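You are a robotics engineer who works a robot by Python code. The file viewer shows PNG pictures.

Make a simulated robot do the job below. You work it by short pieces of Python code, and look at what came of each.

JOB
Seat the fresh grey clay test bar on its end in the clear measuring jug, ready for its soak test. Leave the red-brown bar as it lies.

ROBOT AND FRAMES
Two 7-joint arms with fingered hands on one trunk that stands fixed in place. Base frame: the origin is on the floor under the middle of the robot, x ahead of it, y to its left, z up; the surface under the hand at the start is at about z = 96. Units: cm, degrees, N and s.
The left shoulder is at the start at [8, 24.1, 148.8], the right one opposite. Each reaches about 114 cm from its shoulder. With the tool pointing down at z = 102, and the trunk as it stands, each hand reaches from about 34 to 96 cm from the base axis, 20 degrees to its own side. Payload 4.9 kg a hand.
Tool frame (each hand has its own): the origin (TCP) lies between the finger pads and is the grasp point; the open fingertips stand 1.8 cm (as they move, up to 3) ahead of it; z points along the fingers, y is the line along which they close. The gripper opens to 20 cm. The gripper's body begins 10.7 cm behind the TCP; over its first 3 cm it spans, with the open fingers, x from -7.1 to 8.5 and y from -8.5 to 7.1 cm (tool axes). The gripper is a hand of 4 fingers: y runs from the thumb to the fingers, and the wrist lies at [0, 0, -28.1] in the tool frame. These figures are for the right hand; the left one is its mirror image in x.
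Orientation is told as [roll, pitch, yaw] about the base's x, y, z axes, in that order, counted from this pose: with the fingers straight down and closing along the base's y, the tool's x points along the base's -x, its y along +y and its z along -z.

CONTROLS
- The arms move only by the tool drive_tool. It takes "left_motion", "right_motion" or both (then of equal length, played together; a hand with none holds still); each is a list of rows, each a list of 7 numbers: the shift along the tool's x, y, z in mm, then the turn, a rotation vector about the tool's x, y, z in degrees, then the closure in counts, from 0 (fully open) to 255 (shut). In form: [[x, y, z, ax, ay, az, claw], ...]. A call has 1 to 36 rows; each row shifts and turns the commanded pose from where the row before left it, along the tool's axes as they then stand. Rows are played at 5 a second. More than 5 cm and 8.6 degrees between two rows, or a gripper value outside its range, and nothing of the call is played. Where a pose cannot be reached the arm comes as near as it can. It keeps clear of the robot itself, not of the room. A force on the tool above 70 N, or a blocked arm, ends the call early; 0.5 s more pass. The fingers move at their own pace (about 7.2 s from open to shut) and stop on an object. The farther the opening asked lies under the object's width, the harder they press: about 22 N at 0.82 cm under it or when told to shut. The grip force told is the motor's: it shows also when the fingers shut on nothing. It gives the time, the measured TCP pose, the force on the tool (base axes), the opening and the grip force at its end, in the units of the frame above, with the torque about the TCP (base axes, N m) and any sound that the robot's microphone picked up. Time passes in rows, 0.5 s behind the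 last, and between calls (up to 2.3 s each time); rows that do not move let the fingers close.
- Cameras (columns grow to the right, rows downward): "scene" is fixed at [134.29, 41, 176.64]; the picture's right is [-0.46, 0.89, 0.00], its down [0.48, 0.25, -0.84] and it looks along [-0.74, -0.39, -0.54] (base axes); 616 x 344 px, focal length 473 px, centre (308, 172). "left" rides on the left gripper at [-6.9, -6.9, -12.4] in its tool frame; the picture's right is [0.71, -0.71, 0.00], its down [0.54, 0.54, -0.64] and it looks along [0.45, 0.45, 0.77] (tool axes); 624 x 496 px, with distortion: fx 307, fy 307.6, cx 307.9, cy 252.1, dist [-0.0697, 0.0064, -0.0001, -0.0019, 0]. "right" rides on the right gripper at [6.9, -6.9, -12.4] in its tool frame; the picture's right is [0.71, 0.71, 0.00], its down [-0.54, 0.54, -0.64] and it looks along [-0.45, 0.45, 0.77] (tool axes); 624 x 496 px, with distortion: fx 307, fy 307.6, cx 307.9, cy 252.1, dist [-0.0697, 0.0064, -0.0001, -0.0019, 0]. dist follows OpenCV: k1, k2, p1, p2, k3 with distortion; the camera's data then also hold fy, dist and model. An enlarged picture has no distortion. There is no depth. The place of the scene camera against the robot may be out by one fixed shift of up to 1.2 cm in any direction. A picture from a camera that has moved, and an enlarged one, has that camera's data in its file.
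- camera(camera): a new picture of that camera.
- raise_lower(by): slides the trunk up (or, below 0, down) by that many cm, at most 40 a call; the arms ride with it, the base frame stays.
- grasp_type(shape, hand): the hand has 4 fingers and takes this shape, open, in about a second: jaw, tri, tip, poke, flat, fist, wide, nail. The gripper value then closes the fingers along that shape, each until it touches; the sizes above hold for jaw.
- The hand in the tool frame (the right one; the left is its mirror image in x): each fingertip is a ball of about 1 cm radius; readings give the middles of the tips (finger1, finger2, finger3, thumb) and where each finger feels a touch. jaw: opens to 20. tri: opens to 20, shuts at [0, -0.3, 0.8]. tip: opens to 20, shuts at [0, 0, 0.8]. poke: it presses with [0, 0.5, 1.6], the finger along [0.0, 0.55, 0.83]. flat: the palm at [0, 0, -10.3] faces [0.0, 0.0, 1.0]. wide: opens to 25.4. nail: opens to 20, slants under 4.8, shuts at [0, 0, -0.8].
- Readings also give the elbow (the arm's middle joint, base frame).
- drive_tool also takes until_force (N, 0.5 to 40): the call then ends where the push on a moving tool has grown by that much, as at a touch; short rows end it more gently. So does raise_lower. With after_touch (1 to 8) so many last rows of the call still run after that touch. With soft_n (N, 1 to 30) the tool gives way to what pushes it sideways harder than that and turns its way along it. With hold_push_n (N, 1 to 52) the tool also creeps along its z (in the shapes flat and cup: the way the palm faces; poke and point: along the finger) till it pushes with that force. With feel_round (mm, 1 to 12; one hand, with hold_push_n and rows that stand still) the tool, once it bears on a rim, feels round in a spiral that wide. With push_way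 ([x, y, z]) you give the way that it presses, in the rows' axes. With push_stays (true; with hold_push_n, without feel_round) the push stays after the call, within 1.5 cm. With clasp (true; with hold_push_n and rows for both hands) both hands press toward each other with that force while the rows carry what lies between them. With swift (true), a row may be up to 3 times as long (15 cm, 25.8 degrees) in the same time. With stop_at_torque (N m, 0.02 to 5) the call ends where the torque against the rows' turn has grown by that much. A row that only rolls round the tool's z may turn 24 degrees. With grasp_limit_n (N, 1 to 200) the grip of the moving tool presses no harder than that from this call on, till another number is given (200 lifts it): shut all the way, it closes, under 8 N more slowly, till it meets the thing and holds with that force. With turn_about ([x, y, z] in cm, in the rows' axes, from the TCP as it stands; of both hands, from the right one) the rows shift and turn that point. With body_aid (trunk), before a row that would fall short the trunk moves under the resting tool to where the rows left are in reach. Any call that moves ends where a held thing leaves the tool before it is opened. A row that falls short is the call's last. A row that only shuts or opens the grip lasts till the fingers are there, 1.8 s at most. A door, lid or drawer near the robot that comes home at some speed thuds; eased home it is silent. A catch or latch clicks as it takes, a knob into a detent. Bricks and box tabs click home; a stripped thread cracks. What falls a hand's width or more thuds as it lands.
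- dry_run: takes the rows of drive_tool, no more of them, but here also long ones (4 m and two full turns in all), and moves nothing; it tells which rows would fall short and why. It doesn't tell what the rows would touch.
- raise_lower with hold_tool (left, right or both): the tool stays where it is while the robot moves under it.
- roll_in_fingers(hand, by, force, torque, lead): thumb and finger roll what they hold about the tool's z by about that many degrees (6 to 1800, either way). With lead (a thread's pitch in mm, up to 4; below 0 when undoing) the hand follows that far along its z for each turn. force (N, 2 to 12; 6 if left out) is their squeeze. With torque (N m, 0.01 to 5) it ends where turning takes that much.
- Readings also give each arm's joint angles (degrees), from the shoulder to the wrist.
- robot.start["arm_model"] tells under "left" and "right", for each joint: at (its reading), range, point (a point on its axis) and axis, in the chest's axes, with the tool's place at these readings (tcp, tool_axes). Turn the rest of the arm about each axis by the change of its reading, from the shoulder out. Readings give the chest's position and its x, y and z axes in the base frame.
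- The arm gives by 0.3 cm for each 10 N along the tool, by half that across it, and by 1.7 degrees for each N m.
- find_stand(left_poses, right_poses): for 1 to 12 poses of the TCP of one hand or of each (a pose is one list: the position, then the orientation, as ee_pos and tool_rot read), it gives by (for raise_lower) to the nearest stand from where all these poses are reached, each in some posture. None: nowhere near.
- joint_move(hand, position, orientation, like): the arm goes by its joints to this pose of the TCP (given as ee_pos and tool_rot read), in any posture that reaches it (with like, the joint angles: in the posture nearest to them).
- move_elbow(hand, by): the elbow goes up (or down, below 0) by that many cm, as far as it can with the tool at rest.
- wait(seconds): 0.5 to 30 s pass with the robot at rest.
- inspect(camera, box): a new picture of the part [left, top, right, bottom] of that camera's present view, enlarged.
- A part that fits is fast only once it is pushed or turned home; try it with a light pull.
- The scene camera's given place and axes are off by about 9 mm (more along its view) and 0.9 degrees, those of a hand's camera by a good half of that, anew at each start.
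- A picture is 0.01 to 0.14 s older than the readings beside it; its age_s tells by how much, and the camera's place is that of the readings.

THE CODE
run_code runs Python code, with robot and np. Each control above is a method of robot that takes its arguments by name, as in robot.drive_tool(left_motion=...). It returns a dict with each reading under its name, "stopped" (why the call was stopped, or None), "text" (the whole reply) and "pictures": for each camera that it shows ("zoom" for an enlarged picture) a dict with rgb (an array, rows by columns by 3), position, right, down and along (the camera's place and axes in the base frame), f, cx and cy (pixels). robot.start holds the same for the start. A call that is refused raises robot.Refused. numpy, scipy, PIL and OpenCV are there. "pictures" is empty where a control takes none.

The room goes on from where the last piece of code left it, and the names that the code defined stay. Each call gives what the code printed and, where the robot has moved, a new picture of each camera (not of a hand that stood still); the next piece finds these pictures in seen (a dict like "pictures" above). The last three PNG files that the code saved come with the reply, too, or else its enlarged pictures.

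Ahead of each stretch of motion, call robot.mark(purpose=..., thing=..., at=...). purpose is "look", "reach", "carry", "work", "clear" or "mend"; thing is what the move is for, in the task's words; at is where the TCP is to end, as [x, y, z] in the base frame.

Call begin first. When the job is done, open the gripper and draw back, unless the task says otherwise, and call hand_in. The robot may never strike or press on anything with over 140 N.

Request:
begin()

```text
The code runs in /workdir/runs/start0.
time: 0.0
left_ee_pos: [55.48, 19.41, 131.01]
left_tool_rot: [0.0, 0.1, 0.0]
left_force: [-0.2, 0.2, 0.2]
left_torque: [0.03, 0.0, -0.02]
left_grip_width: 19.99
left_grasp_force: 0.1
left_shape: jaw
left_fingertips: [[-11.04, 0.02, 0.85], [0.09, 10.98, 0.7], [10.99, -0.04, 0.83], [0.04, -10.96, 0.81]]
left_joint angles: [-60.7, 83.8, 70.9, 123.3, -95.2, -109.3, 27.5]
left_elbow: [33.31, -12.73, 145.14]
right_ee_pos: [53.3, -24.9, 132.43]
right_tool_rot: [0.1, 0.1, -0.1]
right_force: [0.3, 0.3, -0.1]
right_torque: [-0.01, 0.0, -0.02]
right_grip_width: 20.0
right_grasp_force: 0.1
right_shape: jaw
right_fingertips: [[10.88, -0.02, 0.84], [-0.08, 10.84, 0.77], [-10.88, 0.01, 0.83], [0.01, -10.97, 0.75]]
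right_joint angles: [57.0, 85.0, -69.3, 126.4, 98.3, -109.6, -20.1]
right_elbow: [35.57, -59.57, 146.35]
trunk travel left (down, up): [-50.5, 33.5]
chest position: [0.63, -0.38, 148.74]
chest axes: [[1.0, -0.0002, -0.0041], [0.0002, 1.0, 0.0023], [0.0041, -0.0023, 1.0]]
at 0 s; pictures: scene, right, left
```

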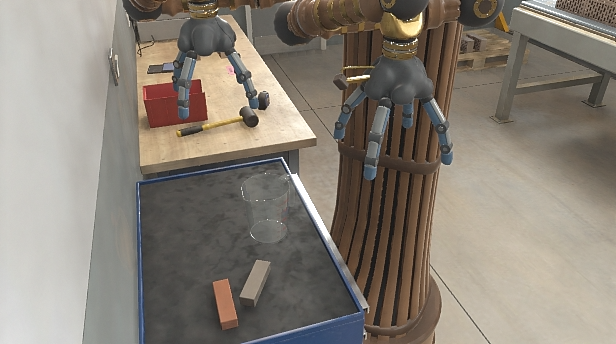

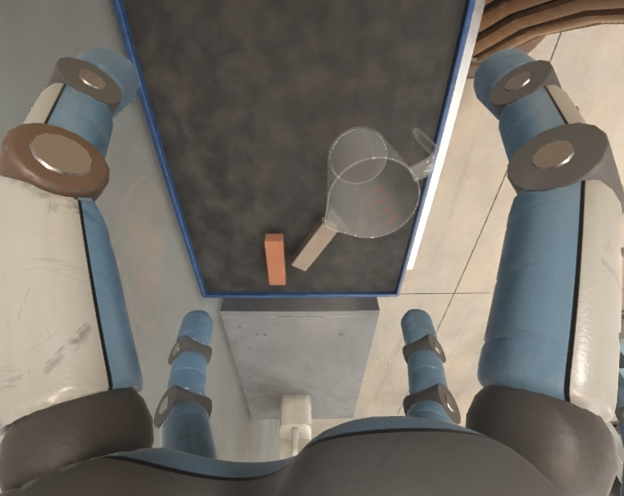

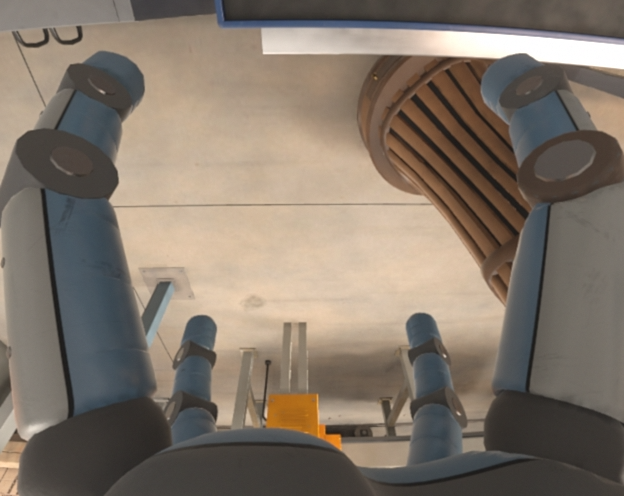

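```python
from PIL import Image
print(robot.start.keys())
for k,v in robot.start['pictures'].items():
    print(k,{a:(b if a!='rgb' else b.shape) for a,b in v.items()})
print(robot.start['arm_model'])
Z={}
def zoom(name,cam,box):
    r=robot.inspect(camera=cam,box=box)
    p=r['pictures']['zoom']; Z[name]=p
    Image.fromarray(p['rgb']).save(name+'.png')
    print(name,{a:(b if a!='rgb' else b.shape) for a,b in p.items()})
    return p
zoom('s_bars','scene',[190,245,300,340])
zoom('s_jug','scene',[215,160,325,255])
zoom('r_all','right',[240,110,450,300])
```

```text
dict_keys(['stopped', 'text', 'time', 'left_ee_pos', 'left_tool_rot', 'left_force', 'left_torque', 'left_grip_width', 'left_grasp_force', 'left_shape', 'left_fingertips', 'left_joint angles', 'left_elbow', 'right_ee_pos', 'right_tool_rot', 'right_force', 'right_torque', 'right_grip_width', 'right_grasp_force', 'right_shape', 'right_fingertips', 'right_joint angles', 'right_elbow', 'trunk travel left (down, up)', 'chest position', 'chest axes', 'pictures', 'arm_model'])
scene {'position': array([134.29,  41.  , 176.64]), 'right': array([-0.4641,  0.8858,  0.    ]), 'down': array([ 0.4805,  0.2518, -0.8401]), 'along': array([-0.7441, -0.3899, -0.5424]), 'f': 472.6, 'cx': 308.0, 'cy': 172.0, 'age_s': 0.091, 'rgb': (344, 616, 3)}
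right {'position': array([ 46.47, -31.85, 145.05]), 'right': array([-7.070e-01,  7.073e-01,  1.000e-04]), 'down': array([0.5418, 0.5414, 0.643 ]), 'along': array([ 0.4547,  0.4546, -0.766 ]), 'f': 307.0, 'cx': 307.9, 'cy': 252.1, 'fy': 307.6, 'dist': array([-0.0697,  0.0064, -0.0001, -0.0019,  0.    ]), 'model': 'radial', 'age_s': 0.106, 'rgb': (496, 624, 3)}
left {'position': array([ 62.33,  12.33, 143.43]), 'right': array([-7.078e-01, -7.064e-01, -1.000e-04]), 'down': array([-0.5403,  0.5414,  0.6442]), 'along': array([-0.455 ,  0.456 , -0.7649]), 'f': 307.0, 'cx': 307.9, 'cy': 252.1, 'fy': 307.6, 'dist': array([-0.0697,  0.0064, -0.0001, -0.0019,  0.    ]), 'model': 'radial', 'age_s': 0.113, 'rgb': (496, 624, 3)}
{'left': {'at': [-60.66, 83.81, 70.89, 123.31, -95.2, -109.33, 27.5], 'range': [[-107.0, 107.0], [-66.0, 124.0], [-147.0, 147.0], [2.0, 147.0], [-164.0, 164.0], [-115.0, 115.0], [-172.0, 172.0]], 'point': [[7.34, 24.45, 11.02], [7.38, 24.43, -0.01], [13.92, 12.8, -1.4], [32.66, -12.55, -3.29], [41.99, -3.49, 1.47], [54.17, 20.02, 10.76], [54.22, 20.0, 3.76]], 'axis': [[-0.0041, 0.0023, 1.0], [-0.8717, -0.4899, -0.0025], [-0.4875, 0.8669, 0.1038], [-0.2394, -0.247, 0.939], [-0.434, -0.8379, -0.3311], [0.8867, -0.4624, 0.0078], [-0.007, 0.0035, 1.0]], 'slides': [False, False, False, False, False, False, False], 'tcp': [54.37, 19.93, -17.31], 'tool_axes': [[-1.0, 0.0006, -0.007], [0.0007, 1.0, -0.0035], [0.007, -0.0035, -1.0]]}, 'right': {'at': [57.01, 84.99, -69.26, 126.43, 98.29, -109.63, -20.05], 'range': [[-107.0, 107.0], [-66.0, 124.0], [-147.0, 147.0], [2.0, 147.0], [-164.0, 164.0], [-115.0, 115.0], [-172.0, 172.0]], 'point': [[7.34, -23.73, 11.13], [7.38, -23.76, 0.1], [14.67, -34.97, -1.02], [34.97, -59.13, -2.16], [42.98, -49.02, 2.87], [52.0, -24.16, 12.27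], [52.05, -24.19, 5.27]], 'axis': [[0.0041, -0.0023, -1.0], [-0.8388, -0.5445, -0.0022], [0.5427, -0.8358, -0.0833], [-0.2564, -0.2593, 0.9312], [0.3213, 0.8857, 0.3351], [0.9391, -0.3436, 0.0079], [0.0071, -0.0035, -1.0]], 'slides': [False, False, False, False, False, False, False], 'tcp': [52.2, -24.26, -15.8], 'tool_axes': [[-1.0, 0.0008, -0.0072], [0.0009, 1.0, -0.0035], [0.0071, -0.0035, -1.0]]}}
s_bars {'position': array([134.29,  41.  , 176.64]), 'right': array([-0.4641,  0.8858,  0.    ]), 'down': array([ 0.4805,  0.2518, -0.8401]), 'along': array([-0.7441, -0.3899, -0.5424]), 'f': 1711.2, 'cx': 536.1, 'cy': -264.3, 'age_s': 0.091, 'rgb': (344, 616, 3)}
s_jug {'position': array([134.29,  41.  , 176.64]), 'right': array([-0.4641,  0.8858,  0.    ]), 'down': array([ 0.4805,  0.2518, -0.8401]), 'along': array([-0.7441, -0.3899, -0.5424]), 'f': 1711.2, 'cx': 445.6, 'cy': 43.5, 'age_s': 0.091, 'rgb': (344, 616, 3)}
r_all {'position': array([ 46.47, -31.85, 145.05]), 'right': array([-7.070e-01,  7.073e-01,  1.000e-04]), 'down': array([0.5418, 0.5414, 0.643 ]), 'along': array([ 0.4547,  0.4546, -0.766 ]), 'f': 781.1, 'cx': 212.5, 'cy': 372.6, 'age_s': 0.106, 'rgb': (497, 624, 3)}
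at 0 s; pictures: s_bars.png, s_jug.png, r_all.png
```

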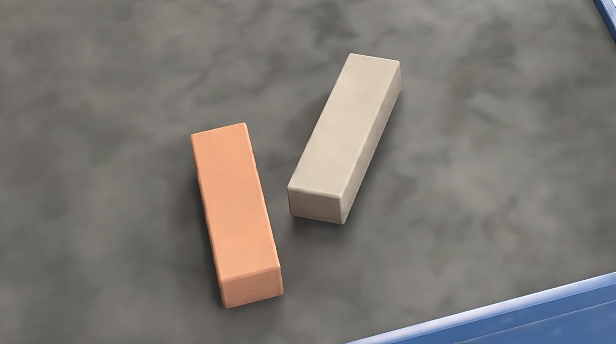

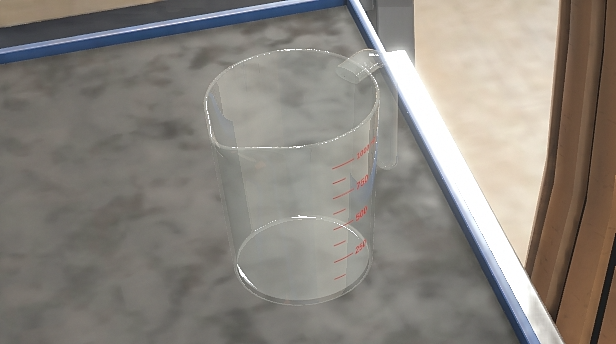

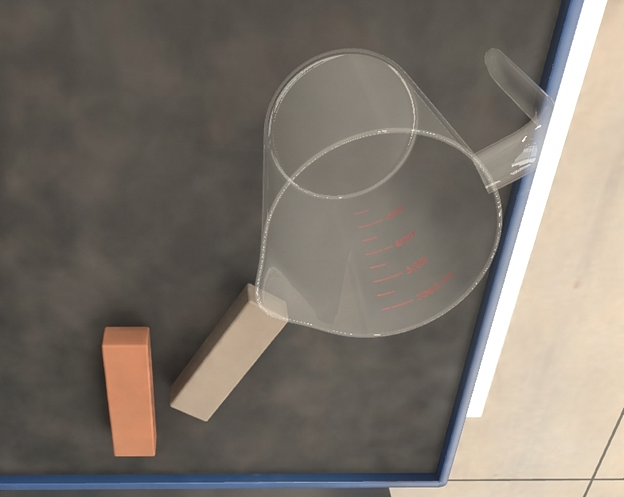

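```python
zoom('s_grey','scene',[222,253,292,313])
zoom('r_bars','right',[255,208,355,292])
zoom('r_jug','right',[315,118,445,245])
```

```text
s_grey {'position': array([134.29,  41.  , 176.64]), 'right': array([-0.4641,  0.8858,  0.    ]), 'down': array([ 0.4805,  0.2518, -0.8401]), 'along': array([-0.7441, -0.3899, -0.5424]), 'f': 2709.4, 'cx': 600.4, 'cy': -464.4, 'age_s': 0.091, 'rgb': (344, 616, 3)}
r_bars {'position': array([ 46.47, -31.85, 145.05]), 'right': array([-7.070e-01,  7.073e-01,  1.000e-04]), 'down': array([0.5418, 0.5414, 0.643 ]), 'along': array([ 0.4547,  0.4546, -0.766 ]), 'f': 1812.9, 'cx': 328.9, 'cy': 260.8, 'age_s': 0.106, 'rgb': (497, 624, 3)}
r_jug {'position': array([ 46.47, -31.85, 145.05]), 'right': array([-7.070e-01,  7.073e-01,  1.000e-04]), 'down': array([0.5418, 0.5414, 0.643 ]), 'along': array([ 0.4547,  0.4546, -0.766 ]), 'f': 1165.5, 'cx': 29.9, 'cy': 523.5, 'age_s': 0.106, 'rgb': (497, 624, 3)}
at 0 s; pictures: s_grey.png, r_bars.png, r_jug.png
```

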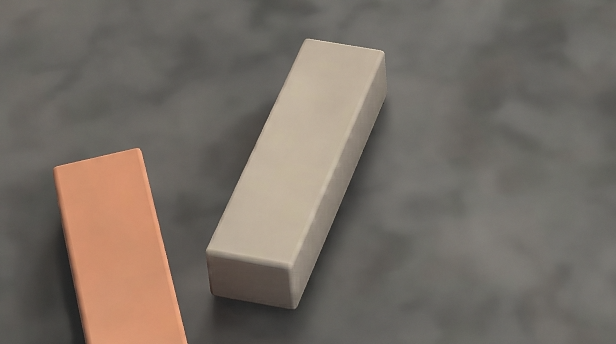

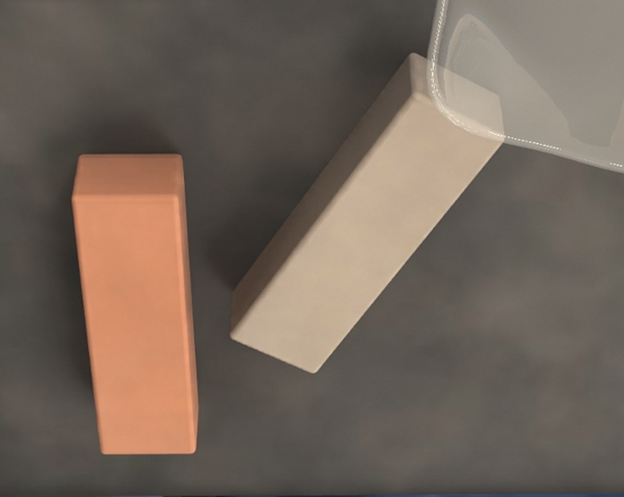

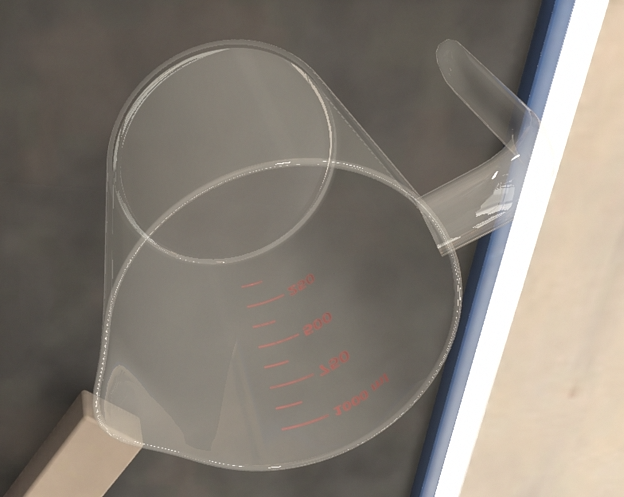

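```python
np.set_printoptions(precision=2,suppress=True)
def ray(p,u,v):
    d=p['along']+p['right']*(u-p['cx'])/p['f']+p['down']*(v-p['cy'])/p.get('fy',p['f'])
    return np.array(p['position'],float),d/np.linalg.norm(d)
def tri(*obs):
    A=np.zeros((3,3));b=np.zeros(3);R=[]
    for p,u,v in obs:
        o,d=ray(p,u,v);M=np.eye(3)-np.outer(d,d);A+=M;b+=M@o;R.append((o,M))
    x=np.linalg.solve(A,b)
    return x,[round(np.linalg.norm(M@(x-o)),2) for o,M in R]
def onz(p,u,v,z):
    o,d=ray(p,u,v);return o+d*(z-o[2])/d[2]
def proj(p,X):
    d=np.array(X)-p['position'];z=d@p['along']
    return np.stack([p['cx']+p['f']*(d@p['right'])/z,p['cy']+p.get('fy',p['f'])*(d@p['down'])/z],-1)
s=Z['s_grey'];r=Z['r_bars']
prs={'g_far_r':((206,251),(231,336)),'g_far_l':((293,265),(316,374)),'g_near_r':((306,38),(414,94)),'g_near_l':((385,51),(505,141))}
for k,(a,b) in prs.items(): print(k,tri((s,*a),(r,*b)))
s2=Z['s_bars']
prs2={'r_near_r':((191,135),(73,195)),'r_near_l':((246,122),(183,195)),'r_far_r':((220,280),(102,454)),'r_far_l':((281,266),(196,453))}
for k,(a,b) in prs2.items(): print(k,tri((s2,*a),(r,*b)))
for z in (95,96,97):
    print(z,onz(s,211,294,z),onz(s,296,309,z),onz(s,387,95,z),onz(r,414,53,z),onz(r,232,293,z),onz(r,80,154,z),onz(r,182,154,z))
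def circ(P):
    P=np.array(P)[:,:2];A=np.c_[2*P,np.ones(len(P))];c=np.linalg.lstsq(A,(P**2).sum(1),rcond=None)[0]
    R=np.sqrt(c[2]+c[0]**2+c[1]**2);return c[:2],round(R,2),np.round(np.std(np.linalg.norm(P-c[:2],axis=1)),2)
rj=Z['r_jug'];sj=Z['s_jug']
rim_r=[(310,161),(380,176),(430,215),(460,290),(440,365),(390,425),(330,458),(270,468),(150,236),(200,190),(250,169),(115,295)]
rim_s=[(300,49),(260,54),(225,72),(206,100),(290,147),(330,140),(365,120),(379,95),(340,56)]
bot_r=[(235,40),(170,58),(125,105),(110,160),(300,63),(333,130),(220,263),(290,235),(150,238)]
bot_s=[(300,305),(260,297),(237,270),(345,293),(371,260),(300,216),(260,228)]
for z in (95,96,97):
    print('bot',z,circ([onz(rj,*q,z) for q in bot_r]),circ([onz(sj,*q,z) for q in bot_s]))
for z in range(107,115):
    print('rim',z,circ([onz(rj,*q,z) for q in rim_r]),circ([onz(sj,*q,z) for q in rim_s]))
```

```text
g_far_r (array([78.51, -4.74, 99.2 ]), [np.float64(0.13), np.float64(0.13)])
g_far_l (array([77.65, -1.46, 99.29]), [np.float64(0.1), np.float64(0.1)])
g_near_r (array([67.18, -7.63, 99.24]), [np.float64(0.12), np.float64(0.12)])
g_near_l (array([66.36, -4.35, 99.29]), [np.float64(0.12), np.float64(0.12)])
r_near_r (array([ 77.69, -12.43,  99.1 ]), [np.float64(0.12), np.float64(0.12)])
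r_near_l (array([ 75.21, -10.01,  99.14]), [np.float64(0.19), np.float64(0.19)])
r_far_r (array([85.95, -4.14, 99.31]), [np.float64(0.1), np.float64(0.1)])
r_far_l (array([83.53, -1.72, 99.26]), [np.float64(0.09), np.float64(0.09)])
95 [77.29 -5.9  95.  ] [76.38 -2.58 95.  ] [64.91 -5.49 95.  ] [67.89 -6.47 95.  ] [79.77 -3.57 95.  ] [ 78.84 -11.58  95.  ] [76.36 -9.1  95.  ]
96 [77.99 -5.33 96.  ] [77.09 -2.05 96.  ] [65.76 -4.92 96.  ] [67.46 -6.98 96.  ] [79.11 -4.13 96.  ] [ 78.19 -11.98  96.  ] [75.76 -9.56 96.  ]
97 [78.68 -4.76 97.  ] [77.8  -1.51 97.  ] [66.61 -4.36 97.  ] [67.04 -7.49 97.  ] [78.44 -4.7  97.  ] [ 77.54 -12.39  97.  ] [ 75.16 -10.01  97.  ]
bot 95 (array([ 55.16, -11.08]), np.float64(5.02), np.float64(0.1)) (array([ 53.03, -13.4 ]), np.float64(5.02), np.float64(0.05))
bot 96 (array([ 54.98, -11.49]), np.float64(4.92), np.float64(0.09)) (array([ 54.03, -12.73]), np.float64(4.96), np.float64(0.05))
bot 97 (array([ 54.81, -11.91]), np.float64(4.82), np.float64(0.09)) (array([ 55.02, -12.06]), np.float64(4.89), np.float64(0.05))
rim 107 (array([55.72, -9.28]), np.float64(6.51), np.float64(0.05)) (array([ 49.98, -15.55]), np.float64(6.13), np.float64(0.05))
rim 108 (array([55.47, -9.88]), np.float64(6.34), np.float64(0.05)) (array([ 51.19, -14.74]), np.float64(6.04), np.float64(0.05))
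rim 109 (array([ 55.23, -10.47]), np.float64(6.17), np.float64(0.05)) (array([ 52.4 , -13.92]), np.float64(5.96), np.float64(0.05))
rim 110 (array([ 54.99, -11.06]), np.float64(6.0), np.float64(0.05)) (array([ 53.61, -13.11]), np.float64(5.87), np.float64(0.05))
rim 111 (array([ 54.74, -11.65]), np.float64(5.83), np.float64(0.05)) (array([ 54.82, -12.3 ]), np.float64(5.78), np.float64(0.05))
rim 112 (array([ 54.5 , -12.25]), np.float64(5.66), np.float64(0.04)) (array([ 56.03, -11.49]), np.float64(5.69), np.float64(0.05))
rim 113 (array([ 54.26, -12.84]), np.float64(5.49), np.float64(0.04)) (array([ 57.24, -10.68]), np.float64(5.6), np.float64(0.05))
rim 114 (array([ 54.02, -13.43]), np.float64(5.31), np.float64(0.04)) (array([58.45, -9.86]), np.float64(5.52), np.float64(0.05))
at 0 s; pictures: none, as the robot has not moved
```

```python
zoom('s_lh','scene',[315,40,475,190])
zoom('s_rh','scene',[150,0,290,125])
zoom('r_cart','right',[100,0,500,330])
S=robot.start['pictures']['scene']
for q in [(138,183),(283,158),(363,313),(143,343)]:
    print(q,onz(S,*q,97),onz(S,*q,98),onz(S,*q,99))
```

```text
s_lh {'position': array([134.29,  41.  , 176.64]), 'right': array([-0.46,  0.89,  0.  ]), 'down': array([ 0.48,  0.25, -0.84]), 'along': array([-0.74, -0.39, -0.54]), 'f': 1083.8, 'cx': 108.5, 'cy': 302.7, 'age_s': 0.091, 'rgb': (344, 616, 3)}
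s_rh {'position': array([134.29,  41.  , 176.64]), 'right': array([-0.46,  0.89,  0.  ]), 'down': array([ 0.48,  0.25, -0.84]), 'along': array([-0.74, -0.39, -0.54]), 'f': 1300.5, 'cx': 550.2, 'cy': 473.3, 'age_s': 0.091, 'rgb': (344, 616, 3)}
r_cart {'position': array([ 46.47, -31.85, 145.05]), 'right': array([-0.71,  0.71,  0.  ]), 'down': array([0.54, 0.54, 0.64]), 'along': array([ 0.45,  0.45, -0.77]), 'f': 430.6, 'cx': 322.5, 'cy': 383.5, 'age_s': 0.106, 'rgb': (497, 624, 3)}
(138, 183) [ 54.08 -58.58  97.  ] [ 55.09 -57.33  98.  ] [ 56.09 -56.08  99.  ]
(283, 158) [ 21.37 -27.36  97.  ] [ 22.79 -26.5   98.  ] [ 24.2  -25.64  99.  ]
(363, 313) [68.54 19.74 97.  ] [69.36 20.01 98.  ] [70.19 20.28 99.  ]
(143, 343) [ 95.88 -16.22  97.  ] [ 96.36 -15.5   98.  ] [ 96.84 -14.78  99.  ]
at 0 s; pictures: s_lh.png, s_rh.png, r_cart.png
```

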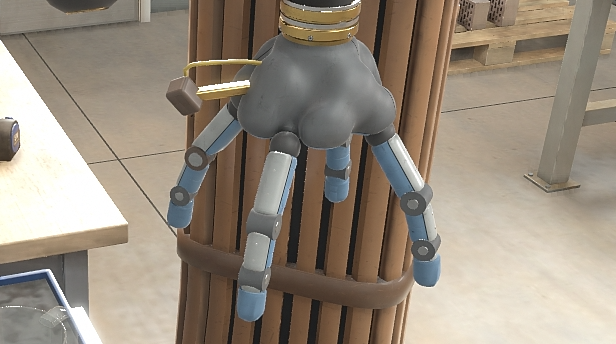

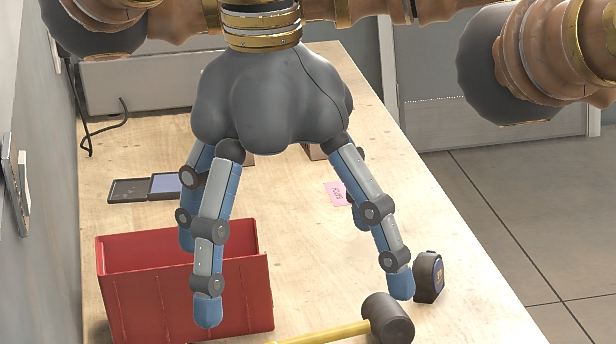

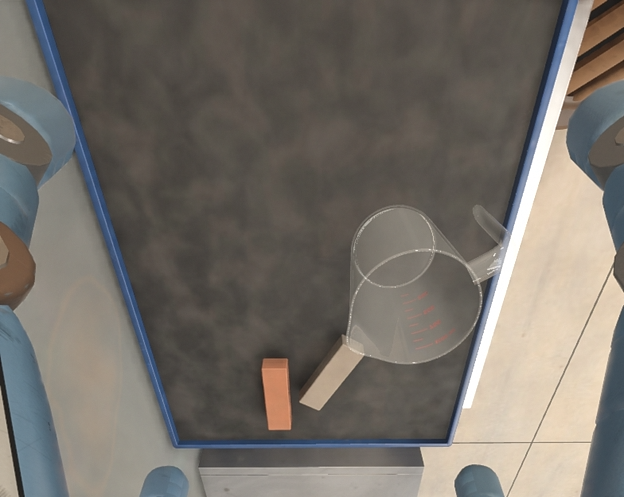

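```python
def onplane(p,u,v,ax,val):
    o,d=ray(p,u,v);return o+d*(val-o[ax])/d[ax]
L=np.array(robot.start['left_ee_pos']);Rr=np.array(robot.start['right_ee_pos'])
for q in [(383,133),(416,201),(425,248),(427,274)]: print(onplane(Z['s_lh'],*q,0,L[0])-L)
print()
for q in [(240,112),(197,157),(182,195),(179,217)]: print(onplane(Z['s_lh'],*q,0,L[0])-L)
print()
for q in [(335,142),(376,209),(394,259),(402,287)]: print(onplane(Z['s_rh'],*q,0,Rr[0])-Rr)
print('tips left proj',[proj(Z['s_lh'],L+np.array(d)) for d in ([11,0,-.8],[0,11,-.8],[-11,0,-.8],[0,-11,-.8])])
print('tips right proj',[proj(Z['s_rh'],Rr+np.array(d)) for d in ([11,0,-.8],[0,11,-.8],[-11,0,-.8],[0,-11,-.8])])
rc=Z['r_cart']
print(tri((S,363,312),(rc,451,444)))
for q in [(176,444),(451,444),(35,0),(570,0)]: print(q,onz(rc,*q,98))
print([m for m in dir(robot) if not m.startswith('_')])
```

```text
[-0.    4.35 11.07]
[-0.    7.71  5.96]
[-0.    9.04  2.03]
[-0.    9.57 -0.26]

[-0.   -7.51 10.49]
[ -0.   -11.12   5.65]
[ -0.   -12.38   1.7 ]
[ -0.   -12.58  -0.55]

[ 0.    4.3  10.53]
[0.   7.75 5.6 ]
[0.   9.15 1.58]
[ 0.    9.75 -0.76]
tips left proj [array([267.68, 315.42]), array([443.6 , 283.86]), array([351.92, 199.27]), array([195.03, 223.34])]
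tips right proj [array([220.68, 315.35]), array([414.82, 290.31]), array([378.18, 221.2 ]), array([203.92, 241.17])]
(array([68.87, 19.91, 97.82]), [np.float64(0.09), np.float64(0.09)])
(176, 444) [100.18 -11.65  98.  ]
(451, 444) [68.74 19.8  98.  ]
(35, 0) [ 62.08 -49.42  98.  ]
(570, 0) [ 31.21 -18.53  98.  ]
['Refused', 'start']
at 0 s; pictures: none, as the robot has not moved
```

```python
import cv2
from scipy.spatial.transform import Rotation as Rot
R0=np.diag([-1.,1,-1])
def Rof(rpy): return Rot.from_euler('xyz',rpy,degrees=True).as_matrix()@R0
def tips_world(st,h):
    return np.array(st[h+'_ee_pos'])+np.array(st[h+'_fingertips'])@Rof(st[h+'_tool_rot']).T
def grab(cam,box):
    return robot.inspect(camera=cam,box=[int(b) for b in box])['pictures']['zoom']
tiles=[];TP=[]
for h in ('left','right'):
    for X in tips_world(robot.start,h):
        u,v=proj(S,X)
        p=grab('scene',[u-51,v-29,u+51,v+28])
        c=proj(p,X); x0,y0=int(c[0])-100,int(c[1])-85
        t=cv2.resize(p['rgb'][y0:y0+150,x0:x0+150],None,fx=2,fy=2,interpolation=cv2.INTER_CUBIC)
        rad=p['f']/((X-p['position'])@p['along'])
        cv2.circle(t,(int((c[0]-x0)*2),int((c[1]-y0)*2)),int(rad*2),(255,0,0),1)
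        tiles.append(t);TP.append((p,X,x0,y0,rad))
        print(h,X,c-[x0,y0],rad)
Image.fromarray(np.vstack([np.hstack(tiles[:4]),np.hstack(tiles[4:])])).save('tips.png')
```

```text
left [ 66.52  19.43 130.14] [100.48  85.05] 33.928098572825576
left [ 55.39  30.39 130.31] [100.3   85.42] 32.4177316311297
left [ 44.49  19.37 130.2 ] [100.64  85.56] 28.39385125289819
left [ 55.44   8.45 130.2 ] [100.98  85.37] 29.5379977417615
right [ 42.42 -24.9  131.61] [100.41  85.79] 24.071445942447408
right [ 53.4  -14.06 131.68] [100.81  85.05] 26.89388084774908
right [ 64.18 -24.91 131.58] [100.8   85.59] 27.87680607702382
right [ 53.27 -35.87 131.66] [100.01  85.1 ] 24.874601319646857
at 0 s; pictures: tips.png
```

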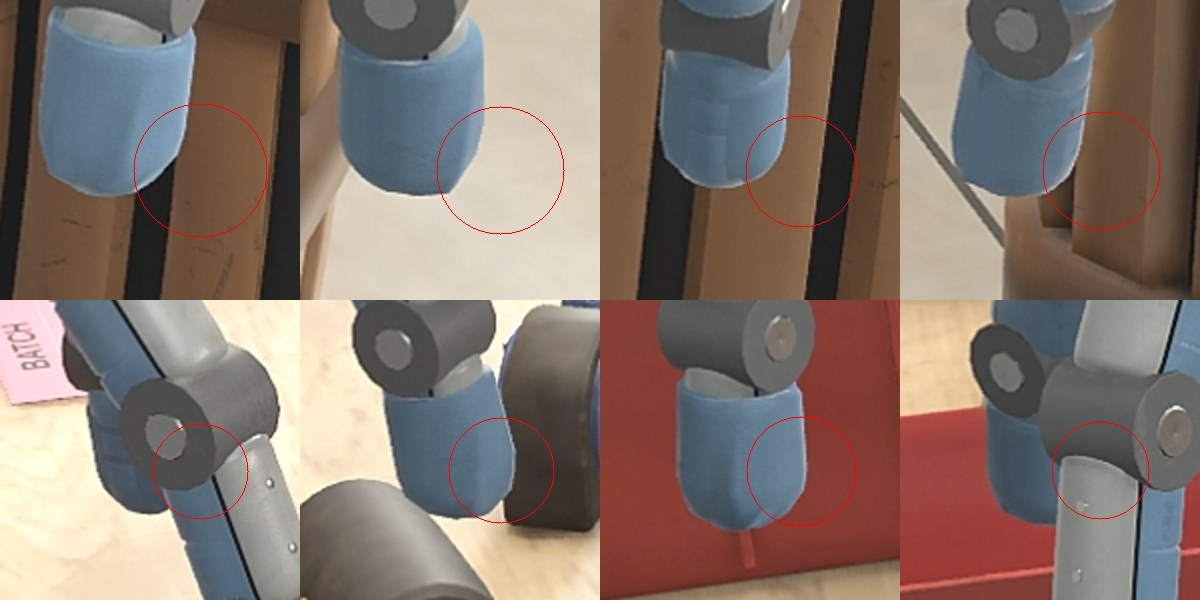

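```python
tip_obs=[(112,126),(111,126),(124,127),(116,134),(148,162),(156,162),(141,169),(142,170)]
SC=[(p,X,(x0+o[0]/2,y0+o[1]/2)) for (p,X,x0,y0,rad),o in zip(TP,tip_obs)]
ST=robot.start
def show(r):
    global ST
    ST=r
    print('stopped:',r['stopped'])
    for k in r:
        if k.startswith('right') or k in('time','sound'): print(' ',k,r[k])
def pose(): return np.array(ST['right_ee_pos'],float),Rof(ST['right_tool_rot'])
def cnt(w): return float(np.clip(round(255*(1-w/20)),0,255))
def rows_from(poses,claws,start=None):
    p,R=start if start is not None else pose();rows=[]
    for (q,Q),c in zip(poses,claws):
        rows.append([*map(float,R.T@(q-p)*10),*map(float,Rot.from_matrix(R.T@Q).as_rotvec(degrees=True)),float(c)]);p,R=q,Q
    return rows
def ease(n):
    t=np.arange(1,n+1)/n;return t*t*(3-2*t)
def line(q,rpy,n,start=None):
    p,R=start if start is not None else pose();Q=Rof(rpy);rv=Rot.from_matrix(R.T@Q).as_rotvec()
    return [(p+(np.array(q)-p)*s,R@Rot.from_rotvec(rv*s).as_matrix()) for s in ease(n)]
robot.mark(purpose='reach',thing='grey clay test bar',at=[75,-3.3,114])
r=robot.grasp_type(shape='tip',hand='right');show(r)
P=line([75,-3.3,114],[0,0,14],26)
rows=rows_from(P,[cnt(5.0)]*26)
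print(robot.dry_run(right_motion=rows)['text'])
r=robot.drive_tool(right_motion=rows);show(r)
```

```text
stopped: None
  time 0.9
  right_ee_pos [53.3, -24.89, 132.44]
  right_tool_rot [0.1, 0.1, -0.1]
  right_force [-0.2, -0.1, 0.0]
  right_torque [0.01, 0.0, 0.03]
  right_grip_width 20.0
  right_grasp_force 0.1
  right_shape tip
  right_fingertips [[14.4, -0.07, -1.15], [-0.08, 10.84, 0.77], [-14.42, 0.03, -1.17], [0.01, -10.97, 0.75]]
  right_joint angles [57.0, 84.9, -69.2, 126.4, 98.4, -109.6, -20.1]
  right_elbow [35.57, -59.57, 146.35]
every row is in reach
right fingertips at the last pose, as now bent (base frame): [[60.9, -6.6, 115.2], [72.2, 7.4, 113.2], [88.8, 0.3, 115.2], [77.5, -13.8, 113.2]]
stopped: None
  time 7.2
  right_ee_pos [74.83, -3.25, 114.12]
  right_tool_rot [-0.2, 0.3, 14.2]
  right_force [0.3, -0.4, -0.5]
  right_torque [0.0, -0.03, 0.0]
  right_grip_width 5.13
  right_grasp_force 0.0
  right_shape tip
  right_fingertips [[14.43, 0.06, -1.17], [0.03, 3.56, 0.72], [-14.47, 0.09, -1.19], [-0.06, -3.45, 0.86]]
  right_joint angles [22.4, 83.4, -90.1, 83.6, 83.2, -89.3, -43.0]
  right_elbow [50.81, -37.27, 143.35]
  right joints allow a turn about the tool's z of [220.0, -130.0]
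at 7 s; pictures: scene, right
```

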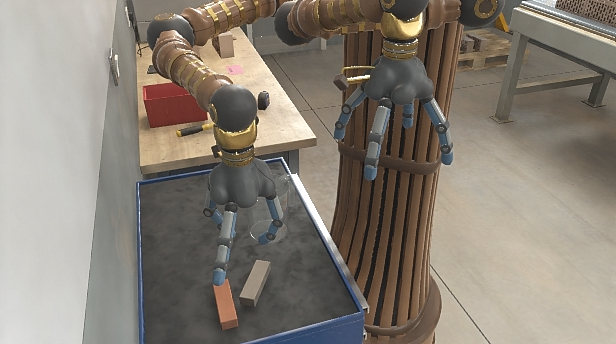

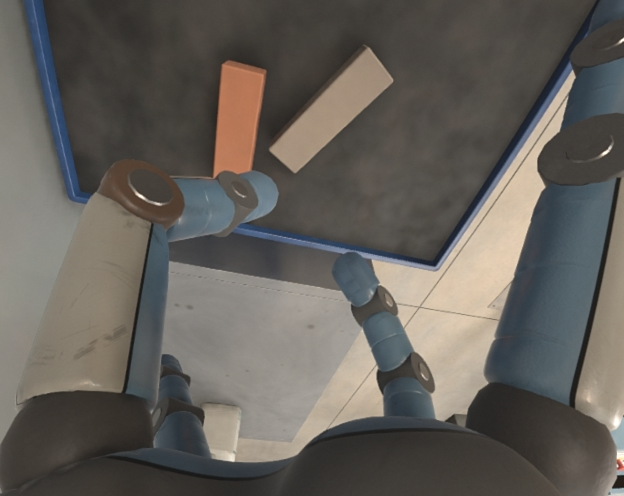

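```python
ST1=ST
zoom('s_hand1','scene',[190,165,300,290])
zoom('r_bars1','right',[205,35,405,195])
zoom('r_tips1','right',[200,150,460,350])
```

```text
s_hand1 {'position': array([134.29,  41.  , 176.64]), 'right': array([-0.46,  0.89,  0.  ]), 'down': array([ 0.48,  0.25, -0.84]), 'along': array([-0.74, -0.39, -0.54]), 'f': 1300.5, 'cx': 481.4, 'cy': 19.3, 'age_s': 0.103, 'rgb': (344, 616, 3)}
r_bars1 {'position': array([ 69.82, -11.55, 126.61]), 'right': array([-0.86,  0.51,  0.  ]), 'down': array([0.39, 0.66, 0.64]), 'along': array([ 0.33,  0.55, -0.77]), 'f': 899.4, 'cx': 319.4, 'cy': 663.9, 'age_s': 0.118, 'rgb': (497, 624, 3)}
r_tips1 {'position': array([ 69.82, -11.55, 126.61]), 'right': array([-0.86,  0.51,  0.  ]), 'down': array([0.39, 0.66, 0.64]), 'along': array([ 0.33,  0.55, -0.77]), 'f': 720.1, 'cx': 256.5, 'cy': 253.2, 'age_s': 0.118, 'rgb': (497, 624, 3)}
at 7 s; pictures: s_hand1.png, r_bars1.png, r_tips1.png
```

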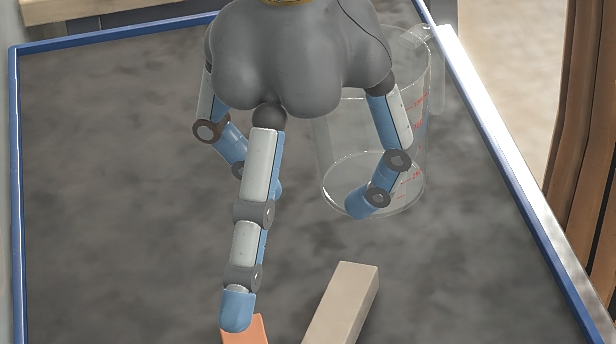

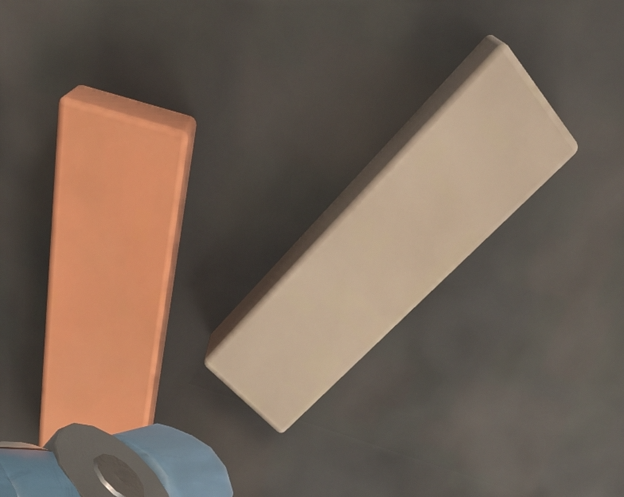

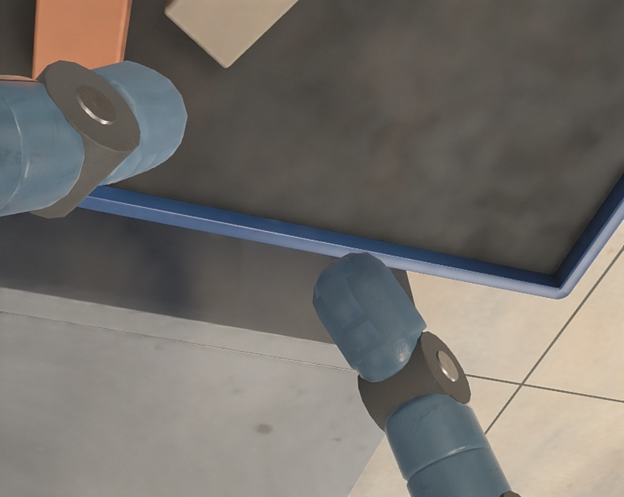

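```python
zoom('r_f2','right',[320,240,470,430])
zoom('r_th','right',[90,140,290,260])
zoom('s_f2','scene',[235,185,305,255])
p1,R1=pose()
tw=tips_world(ST,'right')
for n in ('r_f2','r_th','s_f2','r_tips1','s_hand1'):
    print(n,proj(Z[n],tw).round(1).tolist(),(Z[n]['f']/((tw-Z[n]['position'])@Z[n]['along'])).round(1))
```

```text
r_f2 {'position': array([ 69.82, -11.55, 126.61]), 'right': array([-0.86,  0.51,  0.  ]), 'down': array([0.39, 0.66, 0.64]), 'along': array([ 0.33,  0.55, -0.77]), 'f': 767.7, 'cx': 83.8, 'cy': 30.9, 'age_s': 0.118, 'rgb': (497, 624, 3)}
r_th {'position': array([ 69.82, -11.55, 126.61]), 'right': array([-0.86,  0.51,  0.  ]), 'down': array([0.39, 0.66, 0.64]), 'along': array([ 0.33,  0.55, -0.77]), 'f': 915.8, 'cx': 677.4, 'cy': 410.1, 'age_s': 0.118, 'rgb': (497, 624, 3)}
s_f2 {'position': array([134.29,  41.  , 176.64]), 'right': array([-0.46,  0.89,  0.  ]), 'down': array([ 0.48,  0.25, -0.84]), 'along': array([-0.74, -0.39, -0.54]), 'f': 2322.3, 'cx': 494.7, 'cy': -63.9, 'age_s': 0.103, 'rgb': (344, 616, 3)}
r_f2 [[1017.6, -663.7], [188.3, 68.4], [-282.5, 318.4], [-48.6, -121.1]] [91.8 42.7 35.7 51.5]
r_th [[1791.4, -418.5], [802.0, 454.8], [240.4, 753.0], [519.5, 228.7]] [109.5  51.   42.5  61.4]
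s_f2 [[316.3, 26.9], [296.2, 274.3], [78.2, 482.6], [134.4, 251.8]] [21.8 24.4 28.  24.1]
r_tips1 [[1132.4, -398.3], [354.5, 288.4], [-87.1, 522.8], [132.3, 110.6]] [86.1 40.1 33.5 48.3]
s_hand1 [[381.5, 70.1], [370.2, 208.7], [248.2, 325.4], [279.6, 196.1]] [12.2 13.7 15.7 13.5]
at 7 s; pictures: r_f2.png, r_th.png, s_f2.png
```

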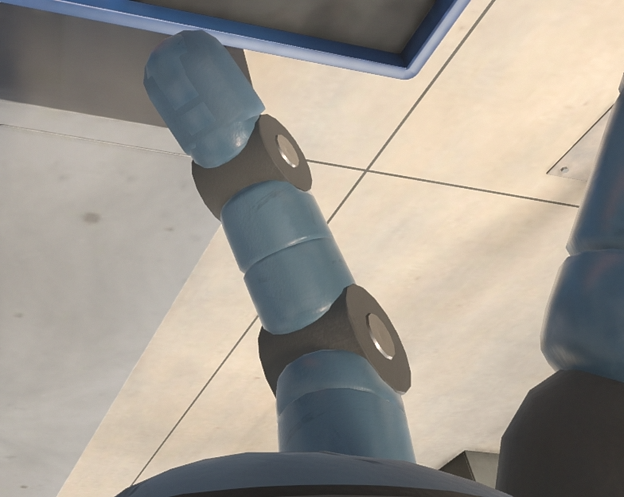

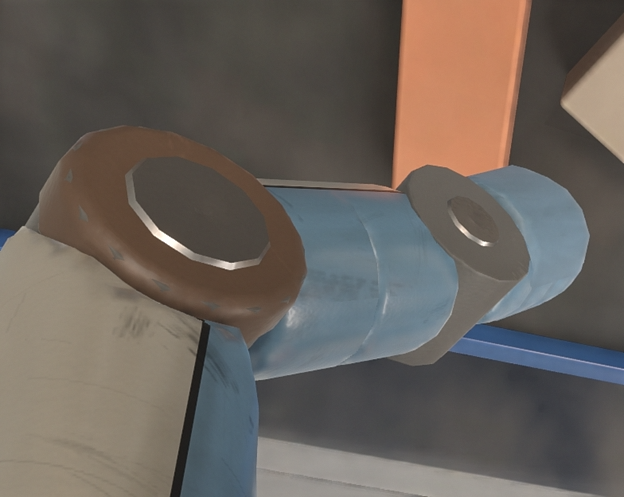

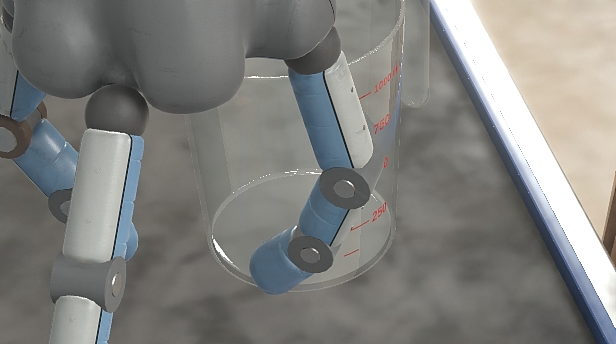

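```python
from scipy.optimize import least_squares
def cam_axes(p): return np.stack([p['right'],p['down'],p['along']],1)
def corr(p,c):
    A=cam_axes(p);q=dict(p);q['position']=p['position']+A@c[:3];B=A@Rot.from_rotvec(np.radians(c[3:6])).as_matrix()
    q['right'],q['down'],q['along']=B.T;return q
known=[('s',p,X,uv,0.2) for p,X,uv in SC]
known+=[('s',Z['s_f2'],tw[1],(275,268),0.1),('s',Z['s_hand1'],tw[2],(235,317),0.1),('s',Z['s_f2'],tw[3],(113,241),0.2)]
known+=[('r',Z['r_f2'],tw[1],(189,75),0.07),('r',Z['r_th'],tw[3],(521,236),0.07)]
R00=robot.start['pictures']['right']
feat={
'gfr':[('s',s,(206,251)),('r',Z['r_bars'],(231,336)),('r',Z['r_bars1'],(205,362))],
'gfl':[('s',s,(293,265)),('r',Z['r_bars'],(316,374)),('r',Z['r_bars1'],(282,434))],
'gnr':[('s',s,(306,38)),('r',Z['r_bars'],(414,94)),('r',Z['r_bars1'],(504,44))],
'gnl':[('s',s,(385,51)),('r',Z['r_bars'],(505,141)),('r',Z['r_bars1'],(579,149))],
'gfr_b':[('s',s,(211,294)),('r',Z['r_bars'],(232,293)),('r',Z['r_bars1'],(211,335))],
'gnr_b':[('r',Z['r_bars'],(414,52)),('r',Z['r_bars1'],(490,33))],
'rnr':[('s',s2,(191,135)),('r',Z['r_bars'],(73,195)),('r',Z['r_bars1'],(60,99))],
'rnl':[('s',s2,(246,122)),('r',Z['r_bars'],(183,195)),('r',Z['r_bars1'],(189,133))],
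'rnr_b':[('r',Z['r_bars'],(80,154)),('r',Z['r_bars1'],(79,84))],
'rnl_b':[('r',Z['r_bars'],(182,154)),('r',Z['r_bars1'],(197,117))],
'rfr':[('s',s2,(220,280)),('r',Z['r_bars'],(102,454))],
'rfl':[('s',s2,(281,266)),('r',Z['r_bars'],(196,453))],
'cart':[('s',S,(363,312)),('r',rc,(451,444)),('r',Z['r_f2'],(408,74))],
}
names=list(feat)
def BA():
    X0=np.array([tri(*[(p,*uv) for _,p,uv in feat[n]])[0] for n in names])
    def res(x):
        C={'s':x[:6],'r':x[6:12]};X=x[12:].reshape(-1,3);o=[]
        o+=list(C['s'][:3]/np.array([.8,.8,1.1]))+list(C['s'][3:]/.6)+list(C['r'][:3]/.35)+list(C['r'][3:]/.35)
        for c,p,Y,uv,sg in known:
            q=corr(p,C[c]);d=(Y-q['position'])@q['along'];o+=list((proj(q,Y)-uv)*d/p['f']/sg)
        for n,Y in zip(names,X):
            for c,p,uv in feat[n]:
                q=corr(p,C[c]);d=(Y-q['position'])@q['along'];o+=list((proj(q,Y)-uv)*d/p['f']/(0.2 if n=='cart' else 0.08))
        return np.array(o)
    f=least_squares(res,np.r_[np.zeros(12),X0.ravel()])
    cov=np.linalg.inv(f.jac.T@f.jac)
    return f,np.sqrt(np.diag(cov))
f,sd=BA();CS,CR=f.x[:6],f.x[6:12];PT=dict(zip(names,f.x[12:].reshape(-1,3)))
print(CS,CR,np.sqrt(np.mean(f.fun**2)),sd[:15])
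for n in names: print(n,PT[n])
print('len',np.linalg.norm(PT['gfr']-PT['gnr']),np.linalg.norm(PT['gfl']-PT['gnl']),'w',np.linalg.norm(PT['gfr']-PT['gfl']),np.linalg.norm(PT['gnr']-PT['gnl']))
rjc=corr(rj,CR);sjc=corr(sj,CS)
for z in (95.5,96,96.5,97):
    print('bot',z,circ([onz(rjc,*q,z) for q in bot_r]),circ([onz(sjc,*q,z) for q in bot_s]))
for z in (110,110.5,111,111.5):
    print('rim',z,circ([onz(rjc,*q,z) for q in rim_r]),circ([onz(sjc,*q,z) for q in rim_s]))
def tool_pt(p,uv,x):
    o,d=ray(p,*uv);o=R1.T@(o-p1);d=R1.T@d;return o+d*(x-o[0])/d[0]
print('scene f2',[tool_pt(corr(Z['s_f2'],CS),uv,x) for uv,x in [((313,50),0),((344,189),-1.3),((310,255),-1.15),((275,268),0)]])
print('hand f2',[tool_pt(corr(Z['r_f2'],CR),uv,x) for uv,x in [((382,335),1.35),((289,150),1.2)]])
print('hand th',[tool_pt(corr(Z['r_th'],CR),uv,x) for uv,x in [((200,210),1.35),((473,219),1.2)]])
```

```text
[ 1.28  0.52 -0.64  0.04 -0.1   0.52] [-0.19 -0.12 -0.09  0.08  0.6  -0.13] 0.5152549719179341 [0.36 0.37 0.22 0.21 0.2  0.12 0.06 0.06 0.12 0.13 0.1  0.26 0.09 0.08
 0.14]
gfr [78.32 -4.12 98.62]
gfl [77.47 -0.81 98.68]
gnr [66.9  -7.06 98.61]
gnl [66.05 -3.76 98.62]
gfr_b [78.34 -4.13 96.3 ]
gnr_b [66.85 -7.07 96.3 ]
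rnr [ 77.51 -11.9   98.58]
rnl [75.01 -9.49 98.58]
rnr_b [ 77.5  -11.91  96.28]
rnl_b [75.04 -9.55 96.37]
rfr [85.8  -3.54 98.75]
rfl [83.38 -1.09 98.68]
cart [68.71 20.9  97.08]
len 11.792201723364615 11.788412330915879 w 3.419948163580075 3.4035289190420994
bot 95.5 (array([ 54.65, -11.26]), np.float64(4.97), np.float64(0.1)) (array([ 53.65, -11.97]), np.float64(5.0), np.float64(0.05))
bot 96 (array([ 54.57, -11.47]), np.float64(4.92), np.float64(0.1)) (array([ 54.15, -11.63]), np.float64(4.97), np.float64(0.05))
bot 96.5 (array([ 54.49, -11.68]), np.float64(4.87), np.float64(0.1)) (array([ 54.65, -11.29]), np.float64(4.94), np.float64(0.05))
bot 97 (array([ 54.4 , -11.89]), np.float64(4.82), np.float64(0.09)) (array([ 55.15, -10.96]), np.float64(4.91), np.float64(0.05))
rim 110 (array([ 54.65, -11.08]), np.float64(6.01), np.float64(0.05)) (array([ 53.69, -11.92]), np.float64(5.89), np.float64(0.05))
rim 110.5 (array([ 54.53, -11.38]), np.float64(5.92), np.float64(0.05)) (array([ 54.3 , -11.51]), np.float64(5.85), np.float64(0.05))
rim 111 (array([ 54.42, -11.68]), np.float64(5.84), np.float64(0.04)) (array([ 54.91, -11.1 ]), np.float64(5.8), np.float64(0.05))
rim 111.5 (array([ 54.3 , -11.98]), np.float64(5.75), np.float64(0.04)) (array([ 55.51, -10.69]), np.float64(5.76), np.float64(0.05))
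scene f2 [array([  0.  ,   5.84, -10.53]), array([-1.3 ,  7.22, -4.96]), array([-1.15,  5.58, -1.12]), array([0.  , 3.62, 0.93])]
hand f2 [array([ 1.35,  6.73, -5.06]), array([ 1.2 ,  5.29, -1.27])]
hand th [array([ 1.35, -7.25, -5.2 ]), array([ 1.2 , -4.84, -1.99])]
at 7 s; pictures: none, as the robot has not moved
```

```python
JC=np.array([54.5,-11.45]);ZT=96.2;ZR=110.65
sp=[onz(rjc,*q,ZR) for q in [(105,330),(99,380),(97,410),(103,431),(118,441),(160,449),(200,460),(240,467)]]
for q in sp:
    d=q[:2]-JC;print('spout',round(np.degrees(np.arctan2(d[1],d[0])),1),round(np.linalg.norm(d),2))
print(tri((rjc,104,432),(sjc,214,146)))
print('handle',tri((rjc,447,42),(sjc,388,168)),tri((rjc,500,195),(sjc,373,58)))
BC=np.mean([PT[k] for k in('gfr','gfl','gnr','gnl')],0);u=(PT['gfr']+PT['gfl']-PT['gnr']-PT['gnl']);u[2]=0;u/=np.linalg.norm(u);v=np.array([-u[1],u[0],0])
YAW=np.degrees(np.arctan2(u[1],u[0]));print(BC,YAW)
def hand_pts(w):
    r=w/2+1;dr=r-3.5
    ch={'f2':[(0,r,.8),(0,5.4+.9*dr,-1.2),(0,7+.7*dr,-5),(0,5.9,-10.6)],
        'th':[(0,-r,.8),(0,-4.95-.9*dr,-1.95),(0,-7.3-.7*dr,-5.2),(0,-5.9,-10.6)],
        'f1':[(14.45,0,-1.18),(13.1,0,-3.4),(10.2,0,-6.7),(5.9,0,-10.6)],
        'f3':[(-14.45,0,-1.18),(-13.1,0,-3.4),(-10.2,0,-6.7),(-5.9,0,-10.6)]}
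    return {k:np.vstack([np.linspace(c[i],c[i+1],8) for i in range(3)]) for k,c in ch.items()}
an=np.radians(np.arange(0,360,3));jug=[]
for z in np.arange(ZT,ZR+.01,.25):
    rr=4.97+(z-ZT)/(ZR-ZT)*0.98+np.maximum(0,1-np.abs((np.degrees(an)-5+180)%360-180)/25)*1.3*max(0,1-(ZR-z)/4)
    jug.append(np.c_[JC[0]+rr*np.cos(an),JC[1]+rr*np.sin(an),np.full(len(an),z)])
from scipy.spatial import cKDTree
JT=cKDTree(np.vstack(jug))
RC=np.mean([PT[k] for k in('rfr','rfl','rnr','rnl')],0);ru=(PT['rfr']+PT['rfl']-PT['rnr']-PT['rnl']);ru[2]=0;ru/=np.linalg.norm(ru)
def boxd(X,C,a):
    A=np.array([a,[-a[1],a[0],0],[0,0,1]]);d=np.abs((X-(C-[0,0,1.2]))@A.T)-[5.95,1.75,1.2];return np.linalg.norm(np.maximum(d,0),axis=1)
def clear(p,R,w):
    X=np.vstack(list(hand_pts(w).values()))@R.T+p
    return np.array([JT.query(X)[0].min(),boxd(X,RC,ru).min(),boxd(X,BC,u).min(),X[:,2].min()-ZT])-1.1
for al in (1.6,1.9,2.2,2.5):
    for dy in (0,-2):
        g=BC+al*u+0.1*v;g[2]=98.5
        print(al,dy,g,clear(g,Rof([0,0,YAW+dy]),4.4))
```

```text
spout -45.0 6.0
spout -26.9 6.43
spout -16.9 6.94
spout -9.5 7.2
spout -3.9 7.03
spout 8.0 6.22
spout 22.9 5.91
spout 38.0 5.83
(array([ 61.66, -12.76, 110.74]), [np.float64(0.15), np.float64(0.15)])
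handle (array([44.91, -9.88, 98.51]), [np.float64(0.21), np.float64(0.21)]) (array([ 46.64,  -9.74, 109.53]), [np.float64(0.16), np.float64(0.16)])
[72.18 -3.94 98.63] 14.477433368577264
1.6 0 [73.71 -3.44 98.5 ] [0.52 0.71 0.25 0.4 ]
1.6 -2 [73.71 -3.44 98.5 ] [0.76 0.78 0.25 0.4 ]
1.9 0 [74.   -3.37 98.5 ] [0.79 0.56 0.25 0.4 ]
1.9 -2 [74.   -3.37 98.5 ] [1.02 0.63 0.25 0.4 ]
2.2 0 [74.29 -3.29 98.5 ] [1.06 0.42 0.25 0.4 ]
2.2 -2 [74.29 -3.29 98.5 ] [1.28 0.49 0.25 0.4 ]
2.5 0 [74.58 -3.22 98.5 ] [1.34 0.28 0.25 0.4 ]
2.5 -2 [74.58 -3.22 98.5 ] [1.55 0.35 0.25 0.4 ]
at 7 s; pictures: none, as the robot has not moved
```

```python
jug=[]
for z in np.arange(ZT,ZR+.01,.25):
    rr=4.97+(z-ZT)/(ZR-ZT)*0.98+np.maximum(0,1-np.abs((np.degrees(an)+10+180)%360-180)/27)*1.4*max(0,1-(ZR-z)/4)
    jug.append(np.c_[JC[0]+rr*np.cos(an),JC[1]+rr*np.sin(an),np.full(len(an),z)])
JT=cKDTree(np.vstack(jug))
G=BC+1.9*u+0.1*v;G[2]=98.5
q=G+0.8*u;q[2]=102
P=line(q,[0,0,13.5],10)
print(np.array([clear(p,R,4.4) for p,R in P]).min(0))
robot.mark(purpose='reach',thing='grey clay test bar',at=G.tolist())
r=robot.drive_tool(right_motion=rows_from(P,[cnt(4.4)]*10),grasp_limit_n=3);show(r)
zoom('r_g2','right',[170,110,430,320])
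zoom('s_g2','scene',[195,215,315,344])
```

```text
[0.94 2.08 1.8  3.9 ]
stopped: None
  time 9.7
  right_ee_pos [74.85, -3.05, 101.89]
  right_tool_rot [0.0, 0.1, 13.3]
  right_force [0.5, -0.1, 0.4]
  right_torque [0.01, 0.0, -0.01]
  right_grip_width 4.51
  right_grasp_force 0.1
  right_shape tip
  right_fingertips [[14.33, 0.06, -1.09], [0.03, 3.13, 0.84], [-14.24, 0.03, -1.13], [0.0, -3.1, 0.79]]
  right_joint angles [21.1, 75.8, -96.0, 78.4, 77.0, -81.3, -44.2]
  right_elbow [49.64, -35.92, 137.51]
  right joints allow a turn about the tool's z of [290.0, -120.0]
r_g2 {'position': array([ 69.68, -11.4 , 114.42]), 'right': array([-0.85,  0.52,  0.  ]), 'down': array([0.4 , 0.65, 0.64]), 'along': array([ 0.34,  0.55, -0.76]), 'f': 710.0, 'cx': 330.0, 'cy': 337.2, 'age_s': 0.104, 'rgb': (497, 624, 3)}
s_g2 {'position': array([134.29,  41.  , 176.64]), 'right': array([-0.46,  0.89,  0.  ]), 'down': array([ 0.48,  0.25, -0.84]), 'along': array([-0.74, -0.39, -0.54]), 'f': 1260.2, 'cx': 449.3, 'cy': -114.7, 'age_s': 0.089, 'rgb': (344, 616, 3)}
at 10 s; pictures: scene, right, r_g2.png, s_g2.png
```

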